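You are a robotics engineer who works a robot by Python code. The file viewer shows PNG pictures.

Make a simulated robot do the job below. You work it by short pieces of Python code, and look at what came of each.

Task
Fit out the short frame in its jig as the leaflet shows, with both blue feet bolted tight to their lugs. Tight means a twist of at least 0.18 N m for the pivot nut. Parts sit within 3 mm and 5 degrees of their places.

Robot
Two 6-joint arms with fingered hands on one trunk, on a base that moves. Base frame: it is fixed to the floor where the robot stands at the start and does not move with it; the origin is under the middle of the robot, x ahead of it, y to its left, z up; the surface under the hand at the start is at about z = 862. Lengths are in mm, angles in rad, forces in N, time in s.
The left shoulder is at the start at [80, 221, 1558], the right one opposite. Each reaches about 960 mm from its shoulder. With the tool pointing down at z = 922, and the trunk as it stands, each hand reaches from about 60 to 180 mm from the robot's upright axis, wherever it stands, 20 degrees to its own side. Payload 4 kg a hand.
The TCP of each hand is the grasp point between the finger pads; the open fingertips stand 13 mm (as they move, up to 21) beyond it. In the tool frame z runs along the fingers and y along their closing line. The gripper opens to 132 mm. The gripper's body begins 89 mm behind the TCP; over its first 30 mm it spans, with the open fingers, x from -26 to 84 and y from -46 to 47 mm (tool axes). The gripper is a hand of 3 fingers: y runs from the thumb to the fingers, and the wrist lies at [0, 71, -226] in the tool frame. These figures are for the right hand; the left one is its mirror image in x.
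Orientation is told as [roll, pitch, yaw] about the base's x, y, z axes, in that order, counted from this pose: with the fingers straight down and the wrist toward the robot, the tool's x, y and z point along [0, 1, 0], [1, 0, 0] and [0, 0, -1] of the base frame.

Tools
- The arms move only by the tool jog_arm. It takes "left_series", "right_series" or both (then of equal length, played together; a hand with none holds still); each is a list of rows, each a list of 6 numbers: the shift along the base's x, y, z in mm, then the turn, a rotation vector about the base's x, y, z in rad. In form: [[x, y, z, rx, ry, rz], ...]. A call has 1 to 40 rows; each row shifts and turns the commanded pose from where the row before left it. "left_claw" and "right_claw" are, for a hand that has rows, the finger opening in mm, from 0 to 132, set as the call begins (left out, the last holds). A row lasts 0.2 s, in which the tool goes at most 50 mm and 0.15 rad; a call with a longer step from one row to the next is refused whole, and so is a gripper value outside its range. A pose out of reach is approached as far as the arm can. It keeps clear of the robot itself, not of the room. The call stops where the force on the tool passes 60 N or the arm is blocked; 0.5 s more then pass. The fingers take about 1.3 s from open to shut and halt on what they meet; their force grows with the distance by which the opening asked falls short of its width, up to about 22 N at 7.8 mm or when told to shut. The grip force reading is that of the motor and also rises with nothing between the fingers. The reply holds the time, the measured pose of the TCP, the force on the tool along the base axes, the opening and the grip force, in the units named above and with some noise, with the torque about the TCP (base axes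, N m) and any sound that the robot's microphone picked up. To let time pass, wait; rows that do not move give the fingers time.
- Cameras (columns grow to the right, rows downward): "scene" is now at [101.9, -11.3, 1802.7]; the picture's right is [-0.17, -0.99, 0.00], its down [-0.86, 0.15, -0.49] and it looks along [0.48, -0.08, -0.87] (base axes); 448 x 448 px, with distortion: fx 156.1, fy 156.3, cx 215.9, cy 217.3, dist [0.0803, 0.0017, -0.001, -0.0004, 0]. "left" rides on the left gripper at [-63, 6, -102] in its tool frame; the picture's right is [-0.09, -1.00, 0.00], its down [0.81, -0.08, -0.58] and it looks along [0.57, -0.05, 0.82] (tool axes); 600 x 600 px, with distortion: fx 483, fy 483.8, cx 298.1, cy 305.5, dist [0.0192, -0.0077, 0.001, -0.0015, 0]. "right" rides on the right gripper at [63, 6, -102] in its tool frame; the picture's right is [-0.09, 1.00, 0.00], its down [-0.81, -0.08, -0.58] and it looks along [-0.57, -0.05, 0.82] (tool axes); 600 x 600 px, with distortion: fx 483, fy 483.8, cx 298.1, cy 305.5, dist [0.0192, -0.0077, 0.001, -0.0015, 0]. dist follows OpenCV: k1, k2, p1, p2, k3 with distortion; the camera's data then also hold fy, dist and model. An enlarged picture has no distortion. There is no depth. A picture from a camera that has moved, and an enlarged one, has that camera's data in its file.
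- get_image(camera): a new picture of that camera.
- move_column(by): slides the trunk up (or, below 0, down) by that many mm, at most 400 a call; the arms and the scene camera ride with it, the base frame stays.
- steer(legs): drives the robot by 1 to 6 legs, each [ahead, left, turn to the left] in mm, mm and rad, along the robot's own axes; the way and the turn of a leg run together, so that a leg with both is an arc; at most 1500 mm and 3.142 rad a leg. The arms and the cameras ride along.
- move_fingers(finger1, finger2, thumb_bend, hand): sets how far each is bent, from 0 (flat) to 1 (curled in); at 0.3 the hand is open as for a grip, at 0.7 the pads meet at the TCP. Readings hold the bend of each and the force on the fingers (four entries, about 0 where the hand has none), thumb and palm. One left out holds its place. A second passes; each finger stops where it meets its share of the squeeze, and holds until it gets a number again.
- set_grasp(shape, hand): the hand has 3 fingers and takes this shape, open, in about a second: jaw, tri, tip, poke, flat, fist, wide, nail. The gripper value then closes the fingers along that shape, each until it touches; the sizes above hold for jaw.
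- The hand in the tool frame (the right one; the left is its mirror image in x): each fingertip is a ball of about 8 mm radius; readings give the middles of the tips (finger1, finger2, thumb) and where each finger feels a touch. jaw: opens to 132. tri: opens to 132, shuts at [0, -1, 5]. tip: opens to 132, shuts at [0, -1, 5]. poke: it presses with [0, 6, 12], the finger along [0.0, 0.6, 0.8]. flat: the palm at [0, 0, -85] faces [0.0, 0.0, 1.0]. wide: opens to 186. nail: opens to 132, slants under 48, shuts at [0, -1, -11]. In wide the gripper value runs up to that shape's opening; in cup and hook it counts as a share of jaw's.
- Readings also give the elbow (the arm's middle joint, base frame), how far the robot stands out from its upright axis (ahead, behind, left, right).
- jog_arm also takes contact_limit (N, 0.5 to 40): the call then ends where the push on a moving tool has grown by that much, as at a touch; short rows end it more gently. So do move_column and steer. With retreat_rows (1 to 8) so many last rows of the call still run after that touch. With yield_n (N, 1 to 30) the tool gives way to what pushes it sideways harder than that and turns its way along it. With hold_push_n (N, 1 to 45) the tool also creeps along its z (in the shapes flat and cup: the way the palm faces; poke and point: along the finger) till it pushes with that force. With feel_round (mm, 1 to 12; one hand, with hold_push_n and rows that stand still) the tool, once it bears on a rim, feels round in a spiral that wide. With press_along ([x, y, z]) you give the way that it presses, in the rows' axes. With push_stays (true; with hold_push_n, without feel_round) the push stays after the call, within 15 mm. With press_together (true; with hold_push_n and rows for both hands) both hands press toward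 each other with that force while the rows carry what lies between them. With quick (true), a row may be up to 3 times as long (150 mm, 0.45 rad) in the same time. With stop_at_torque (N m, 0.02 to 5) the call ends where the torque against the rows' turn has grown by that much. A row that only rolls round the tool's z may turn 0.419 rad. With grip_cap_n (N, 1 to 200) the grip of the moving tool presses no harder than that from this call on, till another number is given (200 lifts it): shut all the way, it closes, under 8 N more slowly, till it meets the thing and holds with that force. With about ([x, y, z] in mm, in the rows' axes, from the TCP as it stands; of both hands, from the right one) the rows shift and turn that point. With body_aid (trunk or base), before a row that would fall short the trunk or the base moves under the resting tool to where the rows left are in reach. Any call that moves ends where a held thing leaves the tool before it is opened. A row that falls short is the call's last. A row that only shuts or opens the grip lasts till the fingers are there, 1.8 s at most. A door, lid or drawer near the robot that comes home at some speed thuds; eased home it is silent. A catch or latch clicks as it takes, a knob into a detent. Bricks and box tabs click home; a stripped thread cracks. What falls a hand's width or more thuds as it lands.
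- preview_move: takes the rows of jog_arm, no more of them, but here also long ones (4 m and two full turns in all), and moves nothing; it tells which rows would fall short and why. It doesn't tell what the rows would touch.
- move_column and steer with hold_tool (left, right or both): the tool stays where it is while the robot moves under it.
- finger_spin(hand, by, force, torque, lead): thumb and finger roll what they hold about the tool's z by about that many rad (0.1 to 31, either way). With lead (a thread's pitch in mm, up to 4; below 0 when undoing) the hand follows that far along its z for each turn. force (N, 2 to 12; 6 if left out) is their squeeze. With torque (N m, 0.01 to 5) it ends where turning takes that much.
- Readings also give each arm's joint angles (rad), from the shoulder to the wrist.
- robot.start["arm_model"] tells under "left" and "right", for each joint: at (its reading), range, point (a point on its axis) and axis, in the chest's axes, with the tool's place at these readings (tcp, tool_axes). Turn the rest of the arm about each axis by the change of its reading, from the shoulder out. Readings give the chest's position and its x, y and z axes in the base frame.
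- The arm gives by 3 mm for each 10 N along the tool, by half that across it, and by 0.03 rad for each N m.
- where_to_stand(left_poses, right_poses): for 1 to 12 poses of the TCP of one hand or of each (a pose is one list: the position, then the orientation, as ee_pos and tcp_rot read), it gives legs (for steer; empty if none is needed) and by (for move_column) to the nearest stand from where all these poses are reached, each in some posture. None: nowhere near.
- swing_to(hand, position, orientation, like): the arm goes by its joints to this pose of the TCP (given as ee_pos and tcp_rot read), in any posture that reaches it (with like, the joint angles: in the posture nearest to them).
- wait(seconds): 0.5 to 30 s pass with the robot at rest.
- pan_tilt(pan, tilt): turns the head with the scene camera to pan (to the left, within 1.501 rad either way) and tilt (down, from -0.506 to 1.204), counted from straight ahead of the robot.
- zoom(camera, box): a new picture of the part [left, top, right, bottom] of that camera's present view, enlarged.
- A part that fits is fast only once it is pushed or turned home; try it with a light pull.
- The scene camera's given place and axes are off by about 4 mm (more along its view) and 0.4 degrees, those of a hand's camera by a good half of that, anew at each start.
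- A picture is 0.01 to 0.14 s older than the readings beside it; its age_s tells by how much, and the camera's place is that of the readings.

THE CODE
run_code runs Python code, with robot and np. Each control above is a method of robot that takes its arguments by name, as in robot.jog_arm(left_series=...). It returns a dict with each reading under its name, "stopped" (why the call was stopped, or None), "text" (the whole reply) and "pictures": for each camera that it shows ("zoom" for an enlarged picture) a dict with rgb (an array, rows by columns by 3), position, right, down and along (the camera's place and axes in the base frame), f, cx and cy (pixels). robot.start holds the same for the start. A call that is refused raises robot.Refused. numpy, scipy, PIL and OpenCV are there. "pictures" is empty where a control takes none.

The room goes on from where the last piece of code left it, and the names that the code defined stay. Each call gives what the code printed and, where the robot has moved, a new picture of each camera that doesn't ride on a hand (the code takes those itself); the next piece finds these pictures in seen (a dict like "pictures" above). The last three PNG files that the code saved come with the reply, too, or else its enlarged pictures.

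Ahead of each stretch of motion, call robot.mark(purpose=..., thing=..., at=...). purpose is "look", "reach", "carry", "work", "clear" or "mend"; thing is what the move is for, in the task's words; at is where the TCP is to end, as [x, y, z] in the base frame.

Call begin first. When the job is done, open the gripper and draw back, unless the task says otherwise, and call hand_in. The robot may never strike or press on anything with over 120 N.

Request:
begin()

```text
The code runs in /workdir/runs/start0.
time_s: 0.0
left_ee_pos: [601.4, 221.0, 943.0]
left_tcp_rot: [0.001, 0.001, 0.0]
left_contact_force: [-0.4, -0.1, -0.2]
left_torque: [-0.02, 0.02, 0.03]
left_width: 132.0
left_finger_force: 0.0
left_shape: jaw
left_bend: [0.3, 0.3, 0.3]
left_finger forces: [0.1, 0.0, 0.1, 0.1, 0.0, 0.0]
left_fingertips: [[-12.3, 74.2, 5.0], [12.1, 73.6, 5.3], [0.4, -74.9, 3.8]]
left_joint angles: [0.0, 0.675, 0.0, 0.653, 0.0, -2.023, 0.0]
left_elbow: [346.0, 220.4, 1289.3]
right_ee_pos: [600.2, -221.3, 942.3]
right_tcp_rot: [0.0, 0.001, 0.001]
right_contact_force: [0.6, -0.1, 0.1]
right_torque: [0.02, 0.03, 0.0]
right_width: 132.0
right_finger_force: 0.1
right_shape: jaw
right_bend: [0.3, 0.3, 0.3]
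right_finger forces: [0.1, 0.1, 0.0, 0.0, 0.0, 0.0]
right_fingertips: [[12.0, 74.3, 5.8], [-12.2, 73.7, 4.1], [0.0, -75.1, 4.5]]
right_joint angles: [0.0, 0.677, 0.0, 0.651, 0.0, -2.023, 0.0]
right_elbow: [345.3, -220.9, 1292.2]
trunk travel left (down, up): [-811.0, 29.0]
robot x, y, heading: [-0.7, 2.4, -0.001]
stands out: [726.0, 290.0, 293.0, 293.0]
chest position: [5.9, -0.5, 1557.8]
chest axes: [[1.0, 0.0, -0.0036], [0.0, 1.0, 0.0], [0.0036, 0.0, 1.0]]
head pan, tilt: [-0.171, 1.061]
at 0 s; pictures: scene
```

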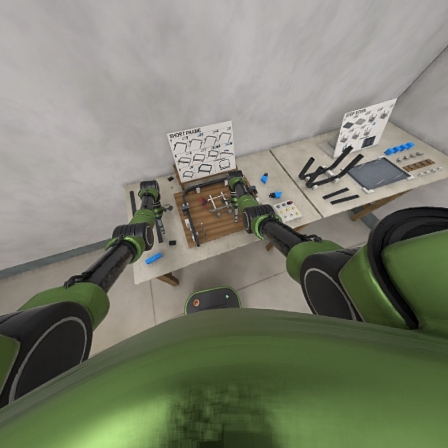

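```python
from PIL import Image
import json
def save(p, name):
    Image.fromarray(np.asarray(p['rgb']).astype('uint8')).save(name)
def Z(cam, box, name):
    r = robot.zoom(camera=cam, box=box)
    p = r['pictures']['zoom']
    save(p, name)
    return p
z1=Z('scene',[160,115,240,195],'z1.png')
z2=Z('scene',[165,165,255,255],'z2.png')
z3=Z('scene',[120,140,320,290],'z3.png')
print({k:(v if k!='rgb' else v.shape) for k,v in z1.items()})
print(robot.start.keys())
print(robot.start['arm_model'])
```

```text
{'position': array([ 101.9,  -11.3, 1802.7]), 'right': array([-1.701e-01, -9.854e-01,  6.000e-04]), 'down': array([-0.8617,  0.1485, -0.4852]), 'along': array([ 0.4781, -0.0831, -0.8744]), 'f': 882.8, 'cx': 312.1, 'cy': 565.1, 'age_s': 0.065, 'rgb': (448, 448, 3)}
dict_keys(['stopped', 'text', 'time_s', 'left_ee_pos', 'left_tcp_rot', 'left_contact_force', 'left_torque', 'left_width', 'left_finger_force', 'left_shape', 'left_bend', 'left_finger forces', 'left_fingertips', 'left_joint angles', 'left_elbow', 'right_ee_pos', 'right_tcp_rot', 'right_contact_force', 'right_torque', 'right_width', 'right_finger_force', 'right_shape', 'right_bend', 'right_finger forces', 'right_fingertips', 'right_joint angles', 'right_elbow', 'trunk travel left (down, up)', 'robot x, y, heading', 'stands out', 'chest position', 'chest axes', 'head pan, tilt', 'pictures', 'arm_model'])
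{'left': {'at': [0.0, 0.67562, 0.0, 0.65293, 0.00017, -2.02353, 0.00035], 'range': [[-1.8675, 1.8675], [-1.15192, 2.16421], [0.0, 0.0], [0.03491, 2.56563], [-2.86234, 2.86234], [-2.00713, 2.00713], [-3.00197, 3.00197]], 'point': [[74.0, 220.8, 104.0], [74.4, 220.8, 0.4], [145.1, 220.8, -87.1], [339.5, 220.9, -267.5], [436.9, 220.9, -330.3], [662.8, 220.9, -385.2], [618.2, 220.8, -439.2]], 'axis': [[-0.0036, 0.0, 1.0], [0.0, -1.0, 0.0], [0.0, 0.0, 0.0], [0.0, -1.0, 0.0], [-0.9717, 0.0, 0.2363], [0.0001, -1.0, 0.0002], [0.6376, 0.0003, 0.7704]], 'slides': [False, False, False, False, False, False, False], 'tcp': [593.7, 220.8, -611.3], 'tool_axes': [[-0.0004, 1.0, 0.0], [1.0, 0.0004, 0.0068], [0.0068, 0.0, -1.0]]}, 'right': {'at': [0.0, 0.67632, 0.0, 0.65153, 0.0, -2.02353, 0.0], 'range': [[-1.8675, 1.8675], [-1.15192, 2.16421], [0.0, 0.0], [0.03491, 2.56563], [-2.86234, 2.86234], [-2.00713, 2.00713], [-3.00197, 3.00197]], 'point': [[74.0, -220.8, 104.0], [74.4, -220.8, 0.4], [145.1, -220.8, -87.1], [339.7, -220.8, -267.3], [437.0, -220.8, -330.1], [662.9, -220.8, -385.3], [618.3, -220.8, -439.2]], 'axis': [[0.0036, 0.0, -1.0], [0.0, -1.0, 0.0], [0.0, 0.0, 0.0], [0.0, -1.0, 0.0], [0.9715, 0.0, -0.2371], [0.0, -1.0, 0.0], [-0.6382, 0.0, -0.7699]], 'slides': [False, False, False, False, False, False, False], 'tcp': [593.6, -220.8, -611.3], 'tool_axes': [[0.0, 1.0, 0.0], [1.0, 0.0, 0.0059], [0.0059, 0.0, -1.0]]}}
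at 0 s; pictures: z1.png, z2.png, z3.png
```

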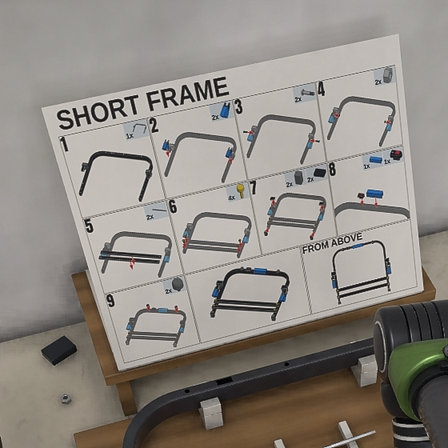

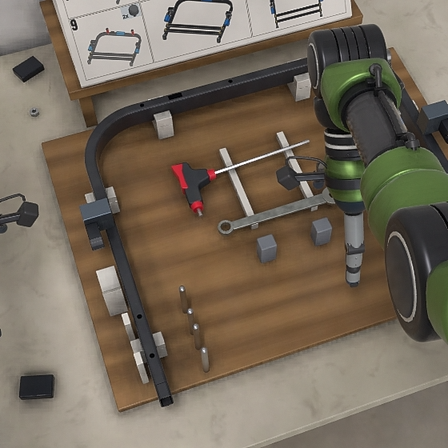

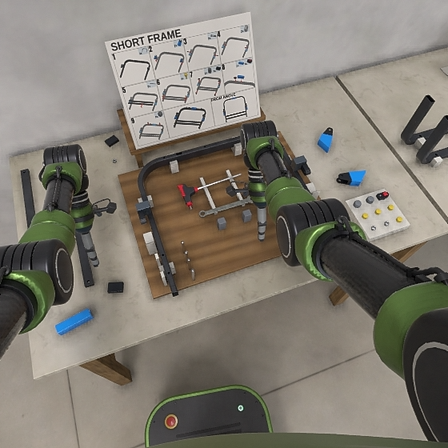

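```python
import cv2
def up(p, name, k=2):
    a=np.asarray(p['rgb']).astype('uint8')
    Image.fromarray(a).resize((a.shape[1]*k,a.shape[0]*k),Image.LANCZOS).save(name)
a=robot.zoom(camera='scene',box=[167,128,205,166])['pictures']['zoom']; up(a,'a.png')
b=robot.zoom(camera='scene',box=[198,120,236,158])['pictures']['zoom']; up(b,'b.png')
c=robot.zoom(camera='scene',box=[175,145,235,185])['pictures']['zoom']; up(c,'c.png')
```

```text
at 0 s; pictures: a.png, b.png, c.png
```

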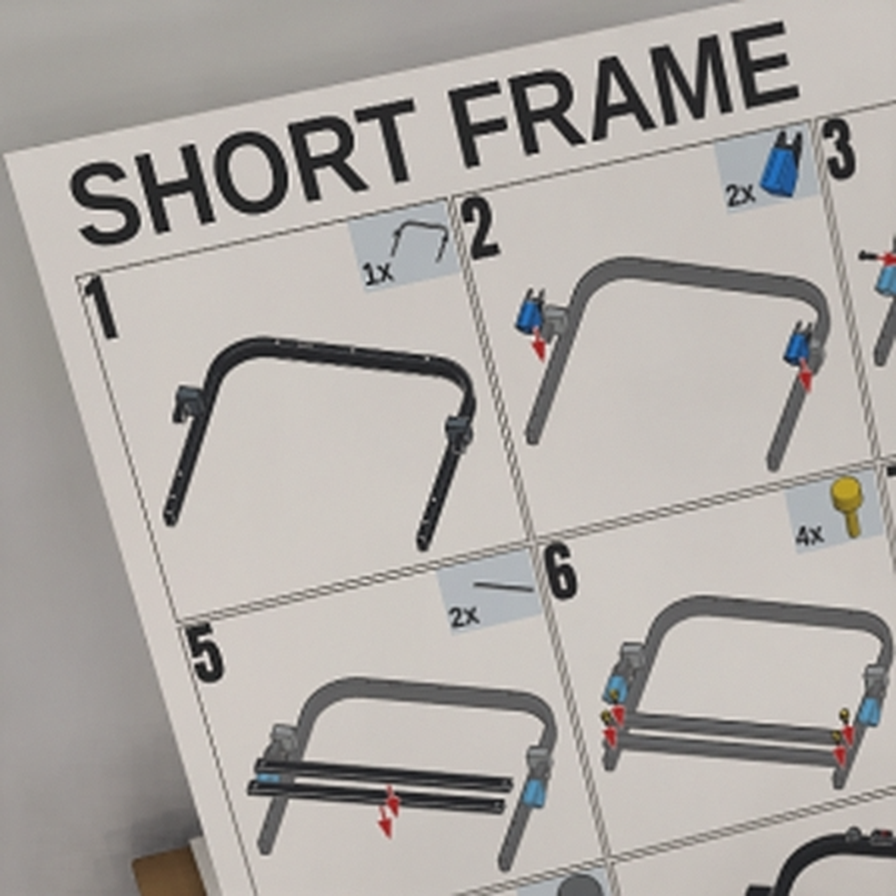

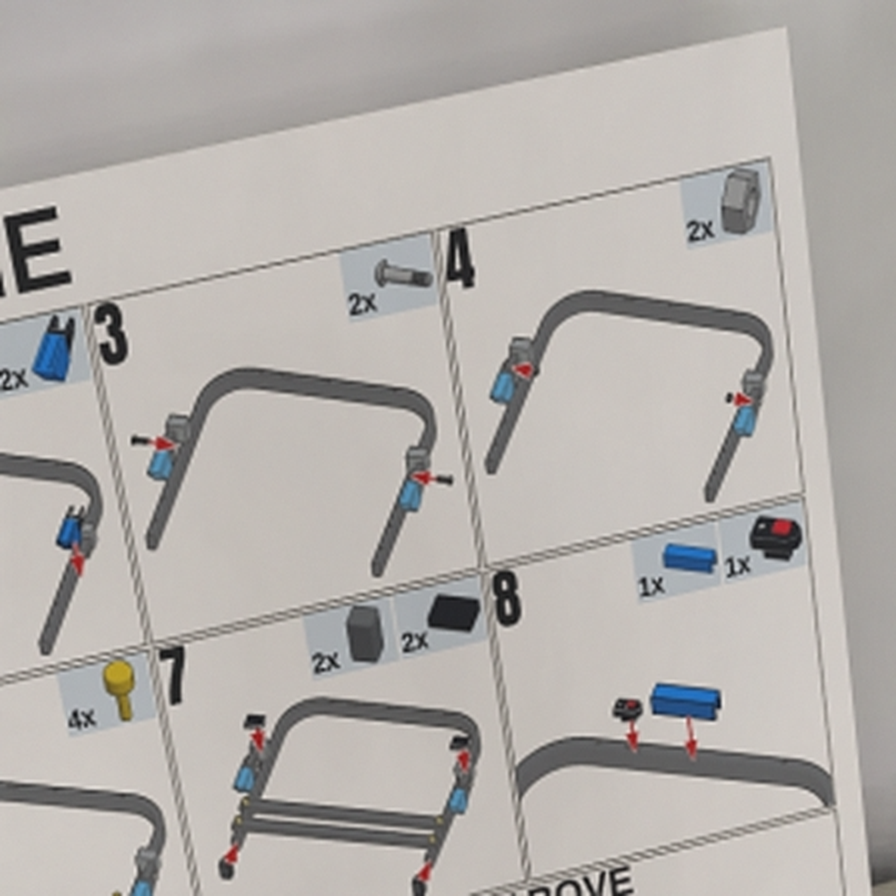

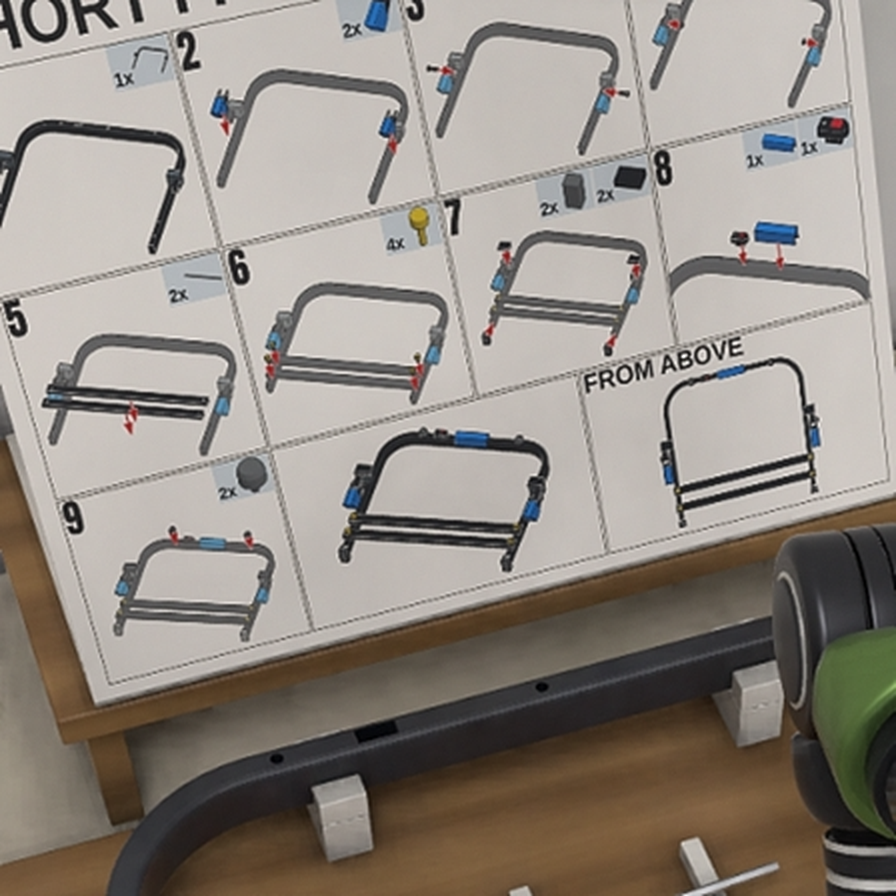

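```python
pl=robot.get_image(camera='left')['pictures']['left']; save(pl,'l.png')
pr=robot.get_image(camera='right')['pictures']['right']; save(pr,'r.png')
print({k:(v if k!='rgb' else v.shape) for k,v in pl.items()})
print({k:(v if k!='rgb' else v.shape) for k,v in pr.items()})
ps=robot.get_image(camera='scene')['pictures']['scene']; up(ps,'s.png')
print({k:(v if k!='rgb' else v.shape) for k,v in ps.items()})
```

```text
{'position': array([ 607. ,  156.5, 1044.9]), 'right': array([-0.9956, -0.0939, -0.0014]), 'down': array([-0.0776,  0.8143,  0.5753]), 'along': array([-0.0529,  0.5728, -0.8179]), 'f': 483.0, 'cx': 298.1, 'cy': 305.5, 'fy': 483.8, 'dist': array([ 0.0192, -0.0077,  0.001 , -0.0015,  0.    ]), 'model': 'radial', 'age_s': 0.066, 'rgb': (600, 600, 3)}
{'position': array([ 605.2, -157.5, 1044.5]), 'right': array([ 0.9956, -0.0939, -0.0019]), 'down': array([-0.0757, -0.8145,  0.5751]), 'along': array([-0.0556, -0.5723, -0.8181]), 'f': 483.0, 'cx': 298.1, 'cy': 305.5, 'fy': 483.8, 'dist': array([ 0.0192, -0.0077,  0.001 , -0.0015,  0.    ]), 'model': 'radial', 'age_s': 0.09, 'rgb': (600, 600, 3)}
{'position': array([ 101.9,  -11.3, 1802.7]), 'right': array([-1.701e-01, -9.854e-01,  6.000e-04]), 'down': array([-0.8617,  0.1485, -0.4852]), 'along': array([ 0.4781, -0.0831, -0.8744]), 'f': 156.1, 'cx': 215.9, 'cy': 217.3, 'fy': 156.3, 'dist': array([ 0.0803,  0.0017, -0.001 , -0.0004,  0.    ]), 'model': 'radial', 'age_s': 0.065, 'rgb': (448, 448, 3)}
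at 0 s; pictures: l.png, r.png, s.png
```

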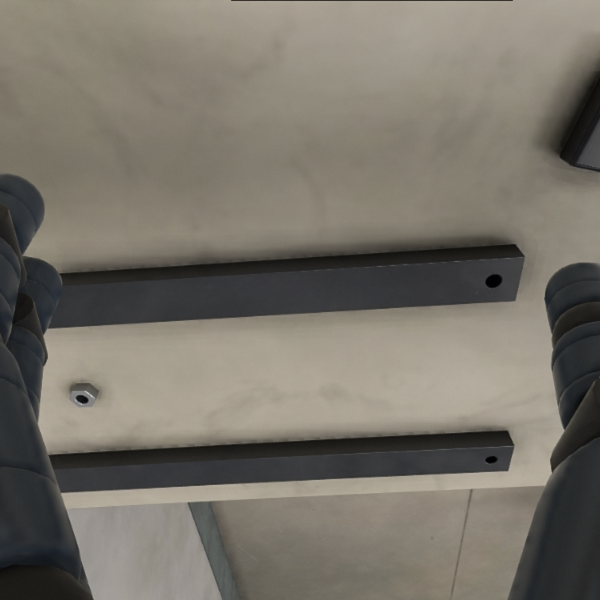

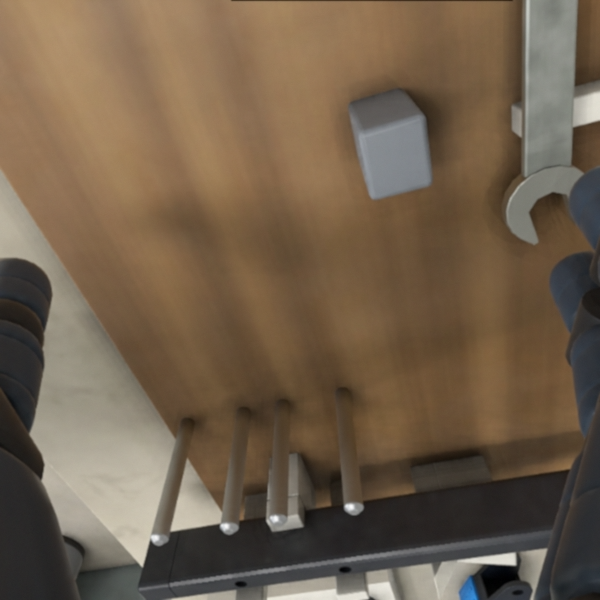

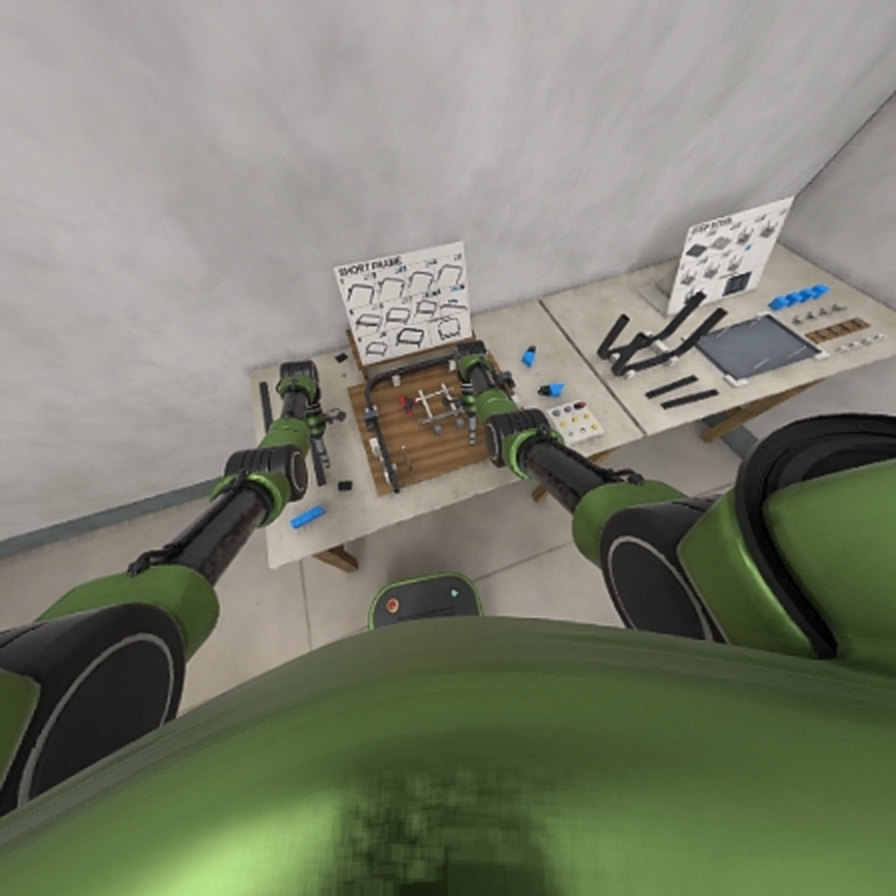

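```python
def zs(box,name,k=2,cam='scene'):
    p=robot.zoom(camera=cam,box=box)['pictures']['zoom']; up(p,name,k); return p
A1=zs([250,165,310,225],'a.png')
A2=zs([120,170,195,245],'b.png')
A3=zs([130,215,205,290],'c.png')
```

```text
at 0 s; pictures: a.png, b.png, c.png
```

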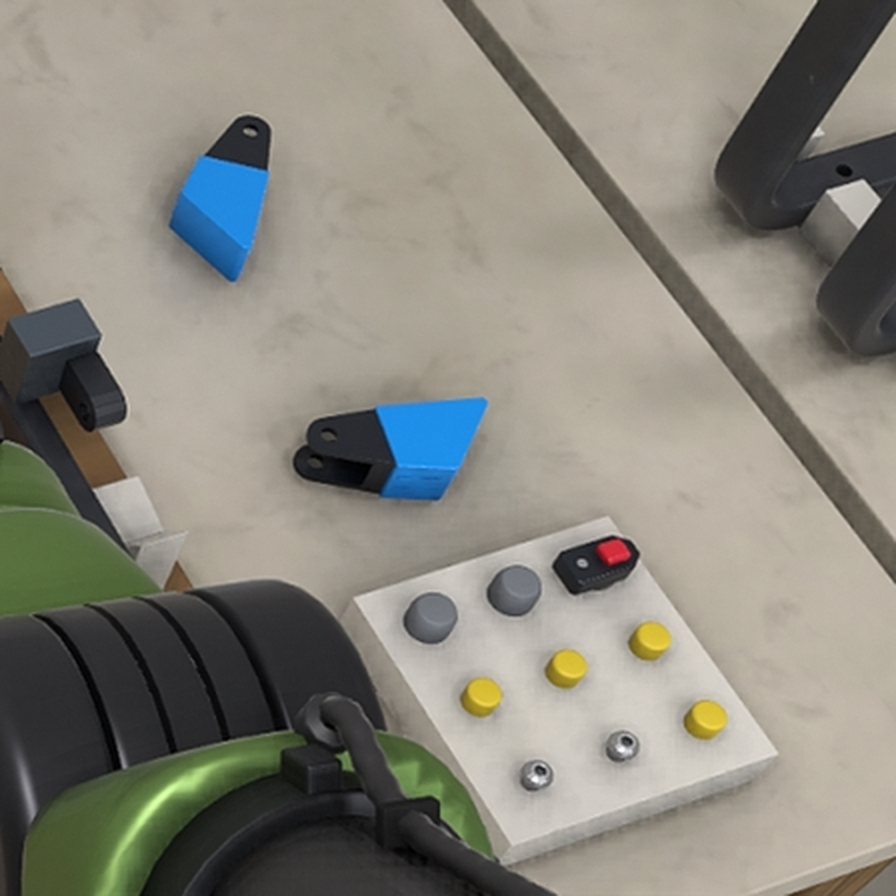

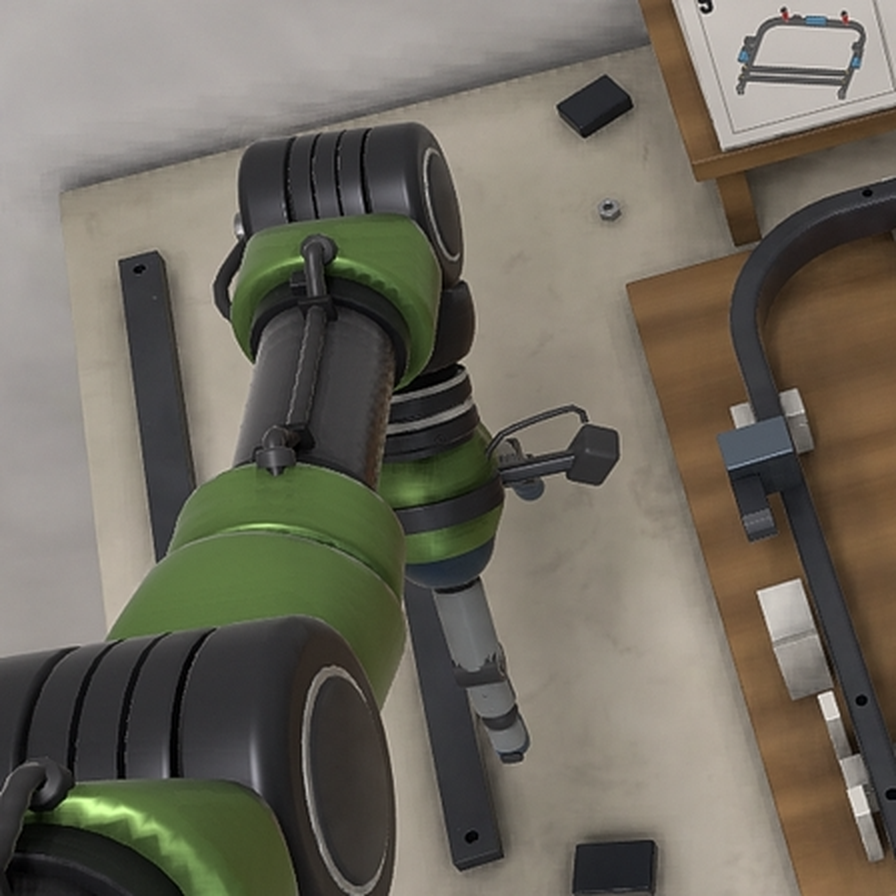

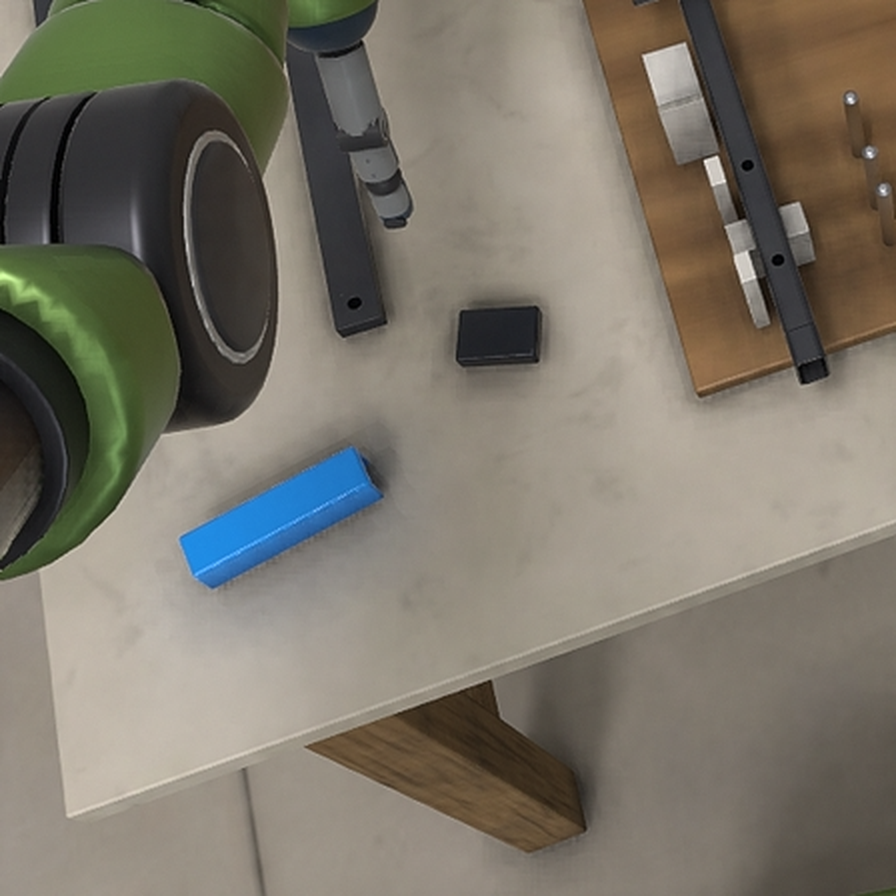

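```python
B1=zs([172,195,212,235],'a.png')
B2=zs([178,215,218,255],'b.png')
B3=zs([195,182,240,227],'c.png')
```

```text
at 0 s; pictures: a.png, b.png, c.png
```

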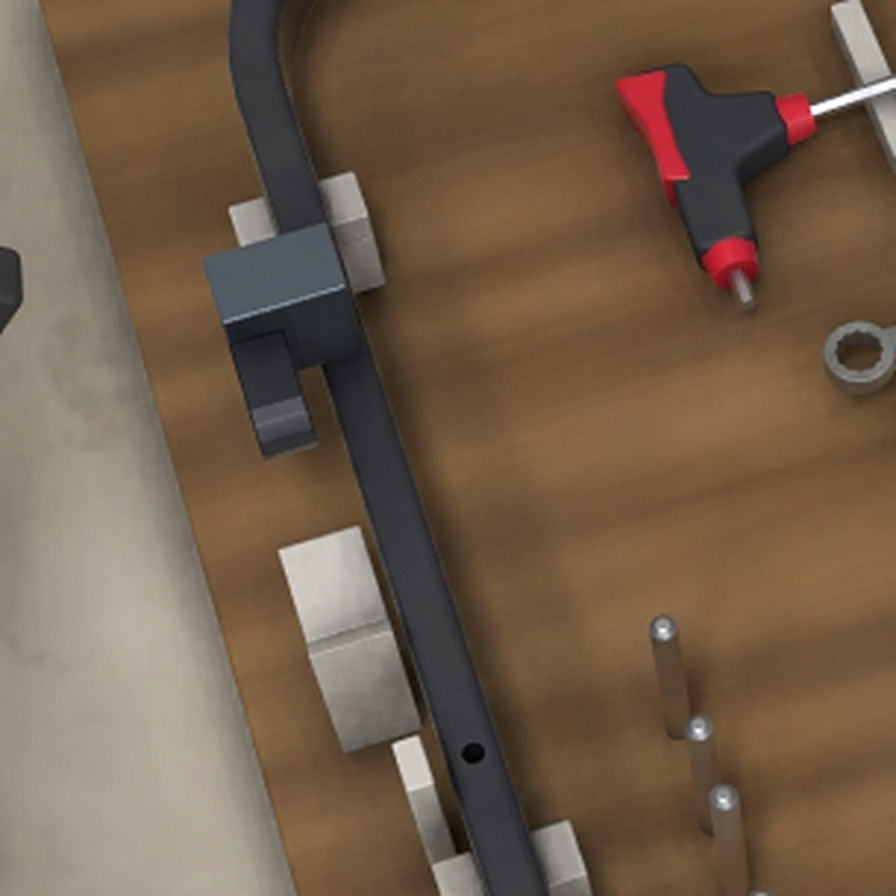

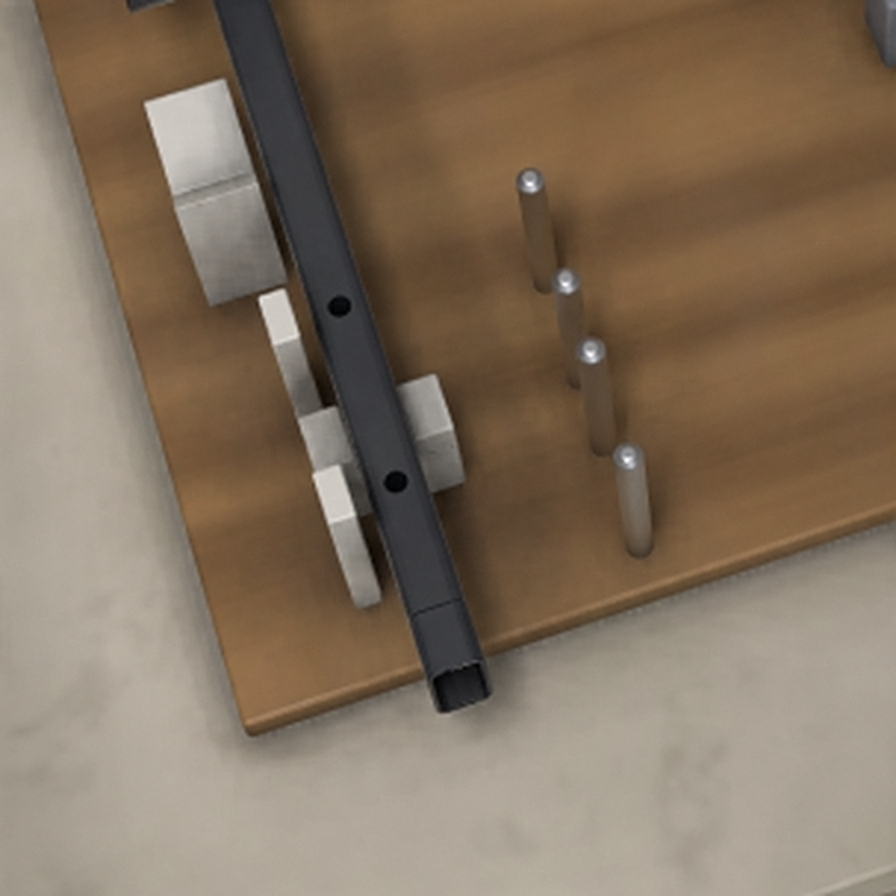

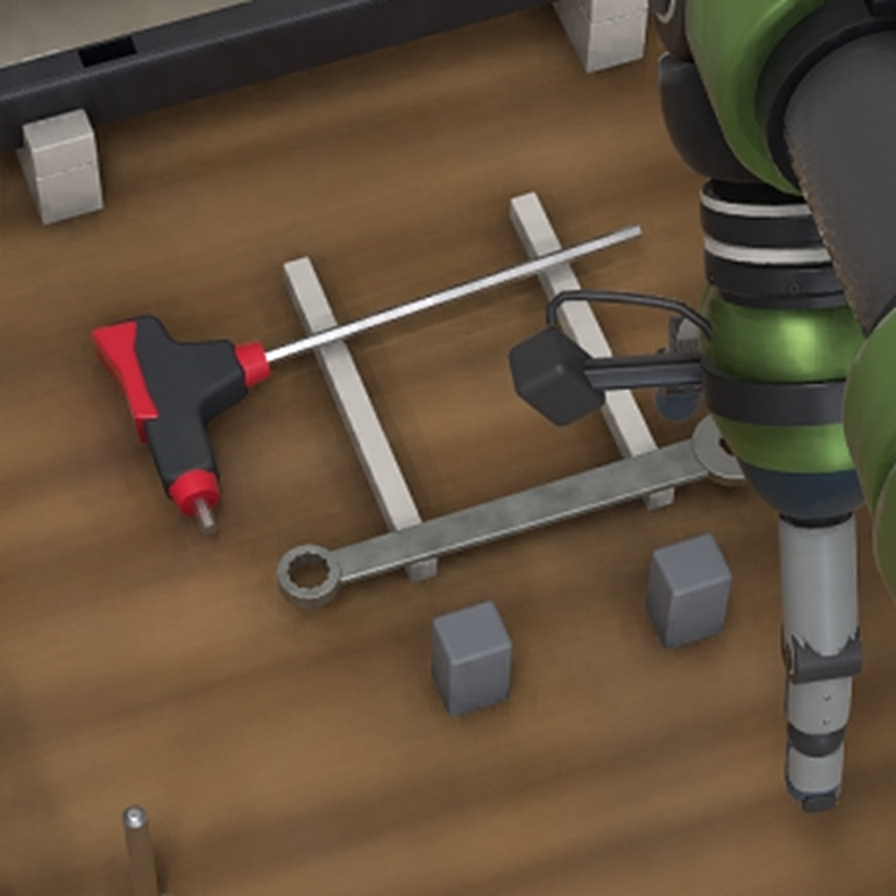

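```python
C1=zs([192,158,218,184],'a.png')
C2=zs([212,153,238,179],'b.png')
C3=zs([203,140,233,170],'c.png')
```

```text
at 0 s; pictures: a.png, b.png, c.png
```

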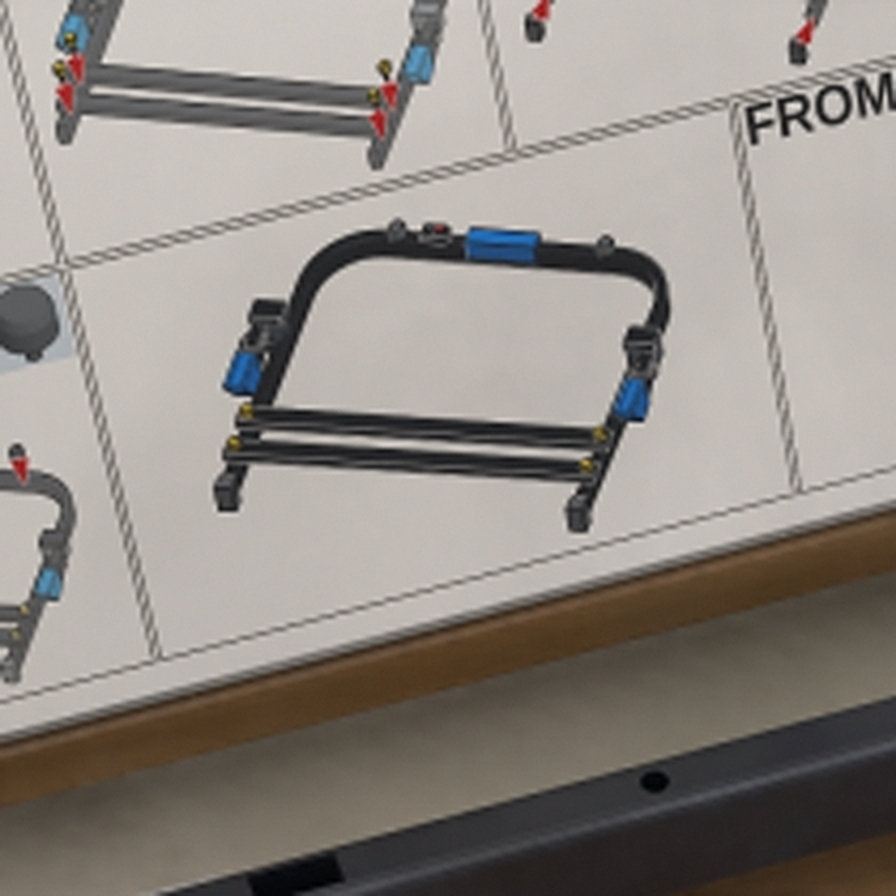

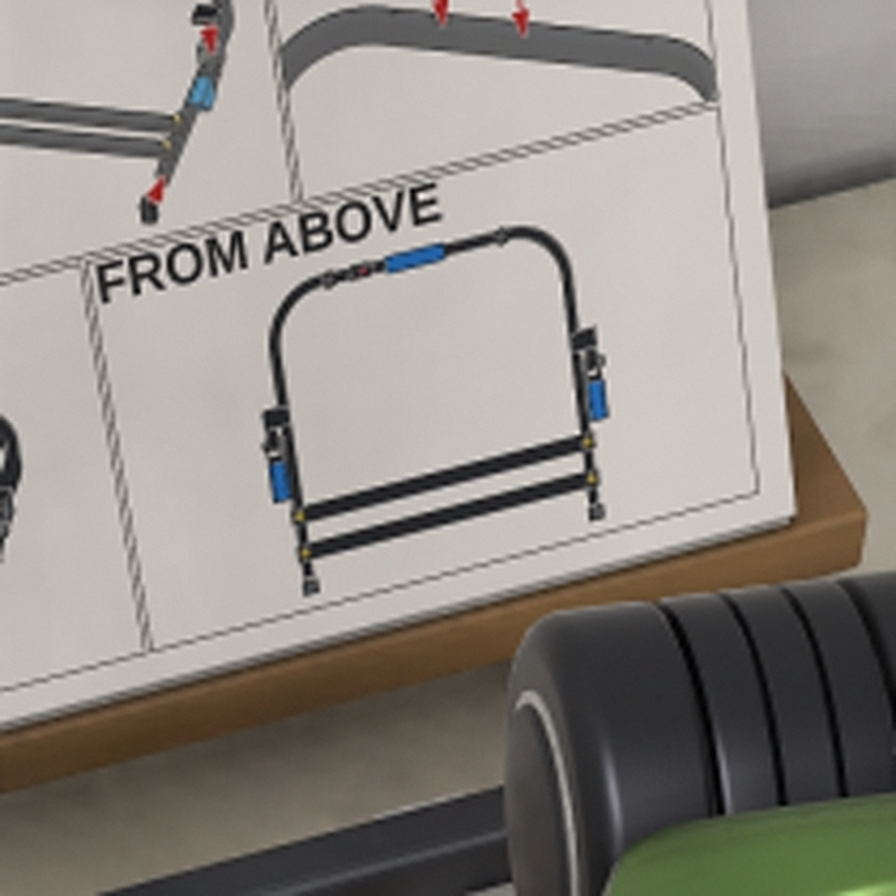

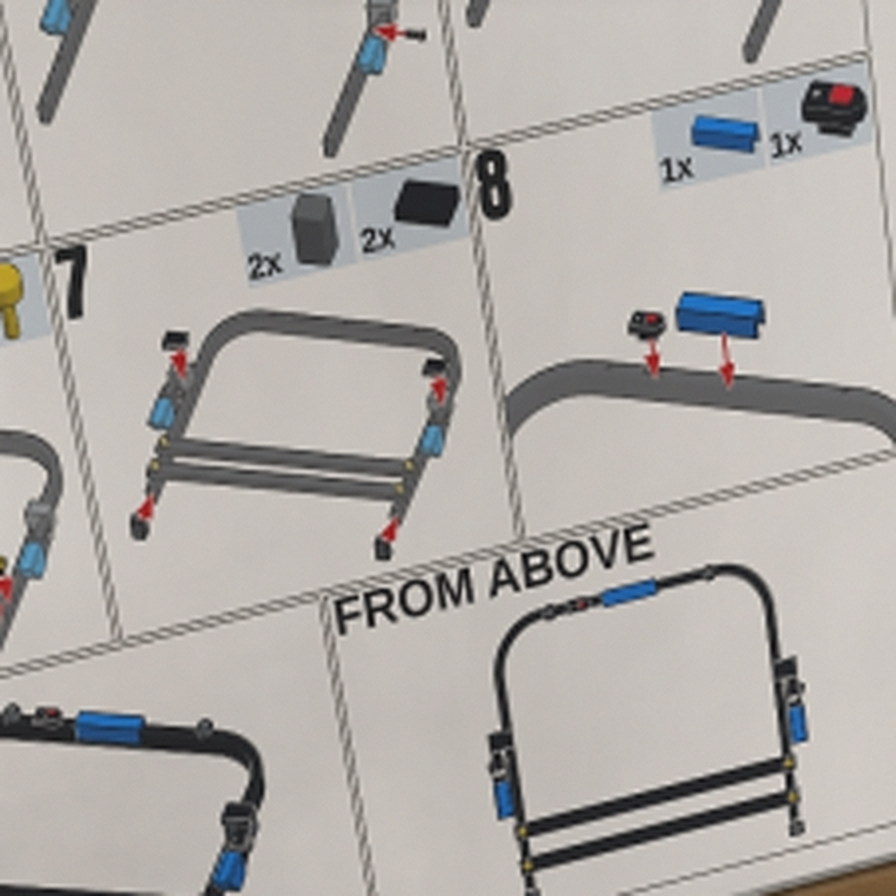

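```python
from scipy.spatial.transform import Rotation as Rot
from scipy.optimize import least_squares
from PIL import ImageDraw
np.set_printoptions(precision=2,suppress=True,linewidth=160)
def camR(p): return np.array([p['right'],p['down'],p['along']],float)
def proj(p,P):
    P=np.asarray(P,float); sh=P.shape[:-1]; P=P.reshape(-1,3)
    q=(P-np.asarray(p['position']))@camR(p).T
    x=q[:,0]/q[:,2]; y=q[:,1]/q[:,2]
    if 'dist' in p and p['dist'] is not None:
        k1,k2,p1,p2,k3=p['dist']; r2=x*x+y*y; g=1+k1*r2+k2*r2*r2+k3*r2**3
        x,y=x*g+2*p1*x*y+p2*(r2+2*x*x), y*g+p1*(r2+2*y*y)+2*p2*x*y
    u=p['f']*x+p['cx']; v=p.get('fy',p['f'])*y+p['cy']
    u=np.where(q[:,2]>1,u,-1e5)
    return np.stack([u,v],-1).reshape(sh+(2,))
def ray(p,uv):
    u,v=uv
    x=(u-p['cx'])/p['f']; y=(v-p['cy'])/p.get('fy',p['f'])
    if 'dist' in p and p['dist'] is not None:
        k1,k2,p1,p2,k3=p['dist']; x0,y0=x,y
        for _ in range(30):
            r2=x*x+y*y; g=1+k1*r2+k2*r2*r2+k3*r2**3
            x=(x0-(2*p1*x*y+p2*(r2+2*x*x)))/g; y=(y0-(p1*(r2+2*y*y)+2*p2*x*y))/g
    d=camR(p).T@np.array([x,y,1.]); return d/np.linalg.norm(d)
def hit(p,uv,z,k=1):
    uv=(np.asarray(uv,float)+0.5)/k-0.5
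    d=ray(p,uv); o=np.asarray(p['position'],float); return o+d*(z-o[2])/d[2]
def hitpl(p,uv,P0,n,k=1):
    uv=(np.asarray(uv,float)+0.5)/k-0.5
    d=ray(p,uv); o=np.asarray(p['position'],float); n=np.asarray(n,float); return o+d*((np.asarray(P0)-o)@n)/(d@n)
def tri(obs):
    A=np.zeros((3,3)); b=np.zeros(3); L=[]
    for ob in obs:
        p,uv=ob[0],ob[1]; k=ob[2] if len(ob)>2 else 1
        uv=(np.asarray(uv,float)+0.5)/k-0.5
        d=ray(p,uv); o=np.asarray(p['position'],float); M=np.eye(3)-np.outer(d,d); A+=M; b+=M@o; L.append((M,o))
    X=np.linalg.solve(A,b); return X,[round(float(np.linalg.norm(M@(X-o))),2) for M,o in L]
def ortho(pics,xr,yr,z,s=1.0,name=None,grid=50):
    # picture: up = +x, left = +y
    xs=np.arange(xr[1],xr[0],-1/s); ys=np.arange(yr[1],yr[0],-1/s)
    X,Y=np.meshgrid(xs,ys,indexing='ij'); P=np.stack([X,Y,np.full_like(X,z)],-1)
    out=np.zeros(X.shape+(3,),np.uint8)
    for p in pics:
        uv=proj(p,P).astype(np.float32); im=np.asarray(p['rgb']).astype(np.uint8)
        w=cv2.remap(im,uv[...,0],uv[...,1],cv2.INTER_CUBIC)
        m=(uv[...,0]>=1)&(uv[...,0]<im.shape[1]-2)&(uv[...,1]>=1)&(uv[...,1]<im.shape[0]-2)
        out[m]=w[m]
    I=Image.fromarray(out); D=ImageDraw.Draw(I,'RGBA')
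    if grid:
        for x in np.arange(np.ceil(xr[0]/grid)*grid,xr[1],grid):
            D.line([(0,(xr[1]-x)*s),(I.width,(xr[1]-x)*s)],fill=(255,255,0,60)); D.text((2,(xr[1]-x)*s),'%g'%x,fill=(255,0,0,255))
        for y in np.arange(np.ceil(yr[0]/grid)*grid,yr[1],grid):
            D.line([((yr[1]-y)*s,0),((yr[1]-y)*s,I.height)],fill=(255,255,0,60)); D.text(((yr[1]-y)*s+2,2),'%g'%y,fill=(255,0,0,255))
    if name: I.save(name)
    return I
def tiles(box,step=66,size=74):
    L=[]
    for v in np.arange(box[1],box[3],step):
        for u in np.arange(box[0],box[2],step):
            L.append(robot.zoom(camera='scene',box=[int(u),int(v),int(u+size),int(v+size)])['pictures']['zoom'])
    return L
T0=tiles([115,140,330,290])
ortho(T0,(330,1000),(-750,450),862,1.2,'a.png')
ortho(T0,(400,900),(-450,150),920,2,'b.png')
Image.open('a.png').save('a.png')
Image.open('b.png').save('b.png')
```

```text
at 0 s; pictures: a.png, b.png
```

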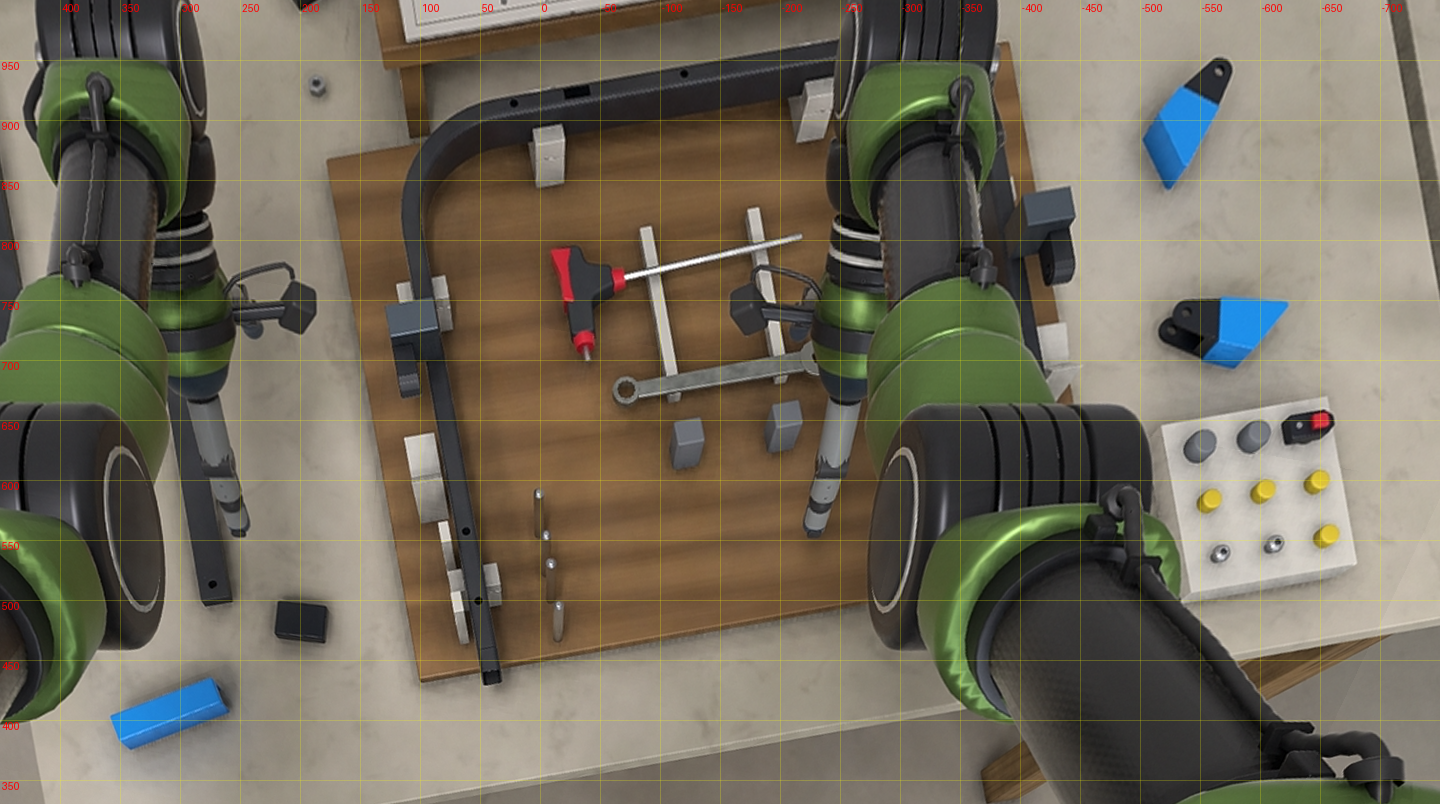

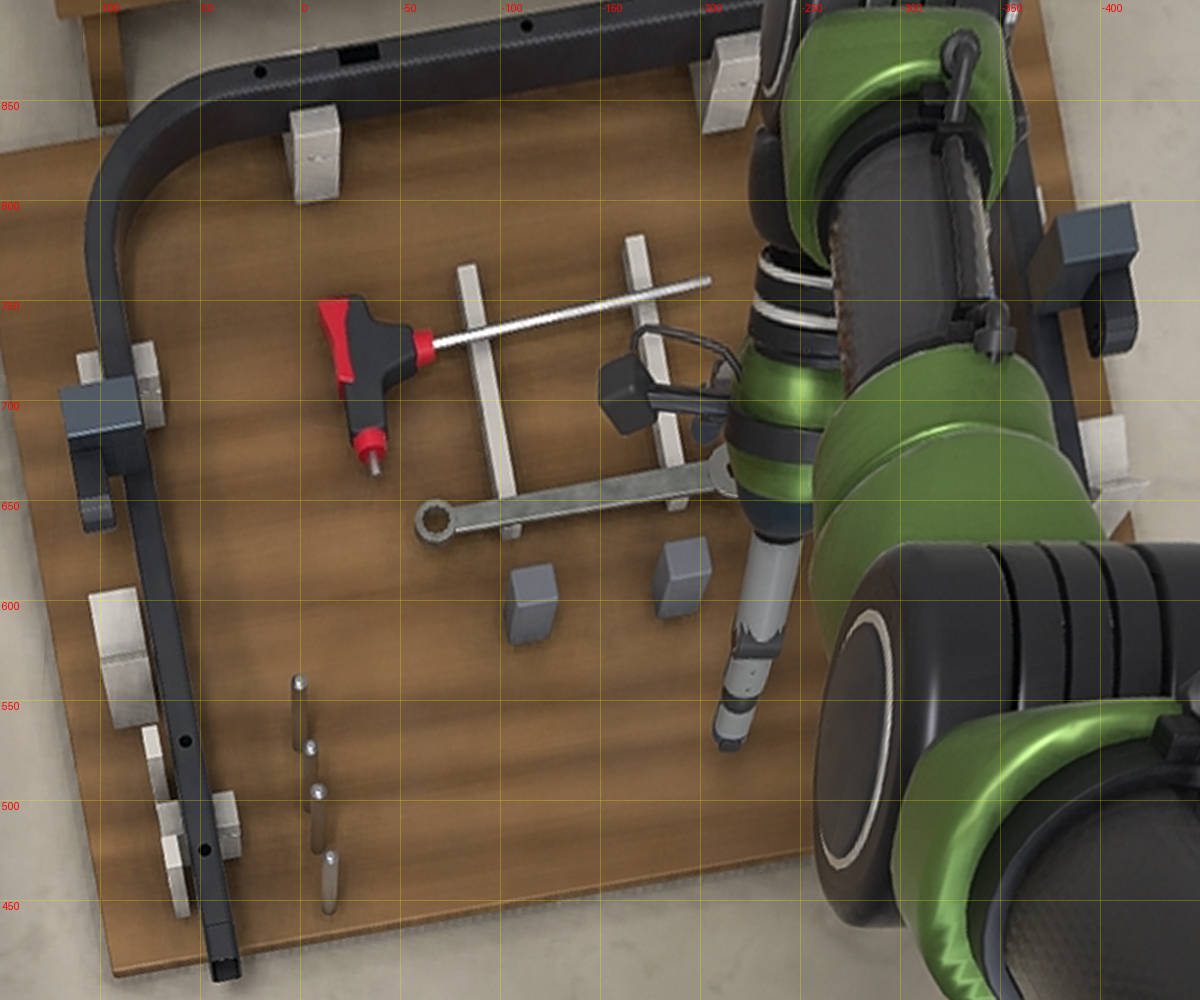

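```python
AM=robot.start['arm_model']
R0=np.array([[0,1,0],[1,0,0],[0,0,-1.]]).T
def rpy2R(rpy): return Rot.from_euler('xyz',rpy).as_matrix()@R0
def R2rpy(R): return Rot.from_matrix(R@R0.T).as_euler('xyz')
JI=[0,1,3,4,5,6]
def rod(a,t):
    K=np.array([[0,-a[2],a[1]],[a[2],0,-a[0]],[-a[1],a[0],0]]); return np.eye(3)+np.sin(t)*K+(1-np.cos(t))*K@K
MD={}
for h in AM:
    m=AM[h]; ax=np.array(m['axis'],float)
    for i in JI: ax[i]/=np.linalg.norm(ax[i])
    U,S,Vt=np.linalg.svd(np.array(m['tool_axes'],float).T)
    MD[h]=dict(at=np.array(m['at']),ax=ax,pt=np.array(m['point'],float),tcp=np.array(m['tcp'],float),R=U@Vt,rng=np.array(m['range']))
def fk(h,q,full=False):
    m=MD[h]; R=np.eye(3); t=np.zeros(3); pts=[]; axs=[]
    for i in JI:
        pts.append(R@m['pt'][i]+t); axs.append(R@m['ax'][i])
        Ri=rod(m['ax'][i],q[i]-m['at'][i]); ti=m['pt'][i]-Ri@m['pt'][i]
        t=R@ti+t; R=R@Ri
    if full: return R@m['tcp']+t,R@m['R'],np.array(pts),np.array(axs)
    return R@m['tcp']+t,R@m['R']
def ik1(h,P,R,q0,lim=True,it=60):
    q=np.array(q0,float); rng=MD[h]['rng']
    for _ in range(it):
        p,Rc,pts,axs=fk(h,q,True)
        e=np.r_[(P-p)/300,Rot.from_matrix(R@Rc.T).as_rotvec()]
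        if np.linalg.norm(e)<1e-4: break
        J=np.vstack([np.cross(axs,p-pts).T/300,axs.T])
        dq=J.T@np.linalg.solve(J@J.T+1e-3*np.eye(6),e); n=np.abs(dq).max()
        if n>0.5: dq*=0.5/n
        q[JI]+=dq
        if lim: q=np.clip(q,rng[:,0],rng[:,1])
    return q,np.linalg.norm(e)
def margin(h,q):
    rng=MD[h]['rng']; return min(min(q[i]-rng[i,0],rng[i,1]-q[i]) for i in JI)
def ikall(h,P,R,chest):
    # chest=(x,y,z,heading)
    Rc=rod(np.array([0,0,1.]),chest[3]); Pl=Rc.T@(np.asarray(P,float)-np.array(chest[:3])); Rl=Rc.T@R
    sols=[]
    for q4 in (-2,0,2):
      for q5 in (-1,1):
        for q6 in (-2,0,2):
            q,e=ik1(h,Pl,Rl,[0,0.5,0,1.0,q4,q5,q6],it=40)
            if e<2e-3 and not any(np.abs(q-s).max()<0.1 for s in sols): sols.append(q)
    return sols
for dz in (0,-150,-300):
  print('dz',dz)
  for yaw in (0,0.8,1.57,2.4,3.14,-2.4,-1.57,-0.8):
    s=ikall('right',[600,-221,930],rpy2R([0,0,yaw]),(6,0,1558+dz,0))
    print(yaw,[ (np.round(q[JI],2).tolist(),round(margin('right',q),2)) for q in s])
a=zs([380,520,560,600],'a.png',1,'right')
b=zs([40,350,130,440],'b.png',1,'left')
c=zs([320,70,460,210],'c.png',1,'right')
```

```text
dz 0
0 [([0.0, 0.74, 0.48, -0.0, -1.92, -0.0], np.float64(0.09))]
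0.8 [([-0.09, 0.61, 0.71, -0.45, -1.86, -0.72], np.float64(0.14)), ([-0.09, 0.62, 0.71, 2.69, 1.86, 2.42], np.float64(0.15))]
1.57 [([-0.14, 0.42, 1.03, -0.69, -1.57, -1.39], np.float64(0.44)), ([-0.14, 0.42, 1.03, 2.45, 1.57, 1.75], np.float64(0.41))]
2.4 [([-0.1, 0.25, 1.29, -0.57, -1.1, -2.15], np.float64(0.85)), ([-0.1, 0.25, 1.29, 2.57, 1.1, 0.99], np.float64(0.29))]
3.14 []
-2.4 [([0.1, 0.25, 1.29, -2.57, 1.1, -0.99], np.float64(0.29)), ([0.1, 0.25, 1.29, 0.57, -1.1, 2.15], np.float64(0.85))]
-1.57 [([0.14, 0.42, 1.03, 0.69, -1.57, 1.39], np.float64(0.44)), ([0.14, 0.42, 1.03, -2.45, 1.57, -1.75], np.float64(0.41))]
-0.8 [([0.09, 0.62, 0.71, -2.69, 1.86, -2.42], np.float64(0.15)), ([0.09, 0.61, 0.71, 0.45, -1.86, 0.72], np.float64(0.14))]
dz -150
0 []
0.8 []
1.57 [([-0.14, 0.42, 1.48, -0.74, -1.91, -1.68], np.float64(0.1)), ([-0.13, 0.42, 1.47, 2.4, 1.9, 1.46], np.float64(0.1))]
2.4 [([-0.1, 0.28, 1.69, -0.5, -1.47, -2.38], np.float64(0.53)), ([-0.1, 0.28, 1.69, 2.64, 1.47, 0.76], np.float64(0.22))]
3.14 []
-2.4 [([0.1, 0.28, 1.69, -2.64, 1.47, -0.77], np.float64(0.22)), ([0.1, 0.28, 1.69, 0.5, -1.47, 2.38], np.float64(0.53))]
-1.57 [([0.14, 0.42, 1.47, 0.74, -1.91, 1.68], np.float64(0.1)), ([0.14, 0.42, 1.47, -2.4, 1.91, -1.46], np.float64(0.1))]
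-0.8 []
dz -300
0 []
0.8 []
1.57 []
2.4 [([-0.1, 0.46, 1.89, -0.52, -1.81, -2.57], np.float64(0.19)), ([-0.1, 0.46, 1.89, 2.62, 1.81, 0.57], np.float64(0.19))]
3.14 []
-2.4 [([0.1, 0.46, 1.89, -2.62, 1.81, -0.57], np.float64(0.19)), ([0.1, 0.46, 1.89, 0.52, -1.81, 2.57], np.float64(0.19))]
-1.57 []
-0.8 []
at 0 s; pictures: a.png, b.png, c.png
```

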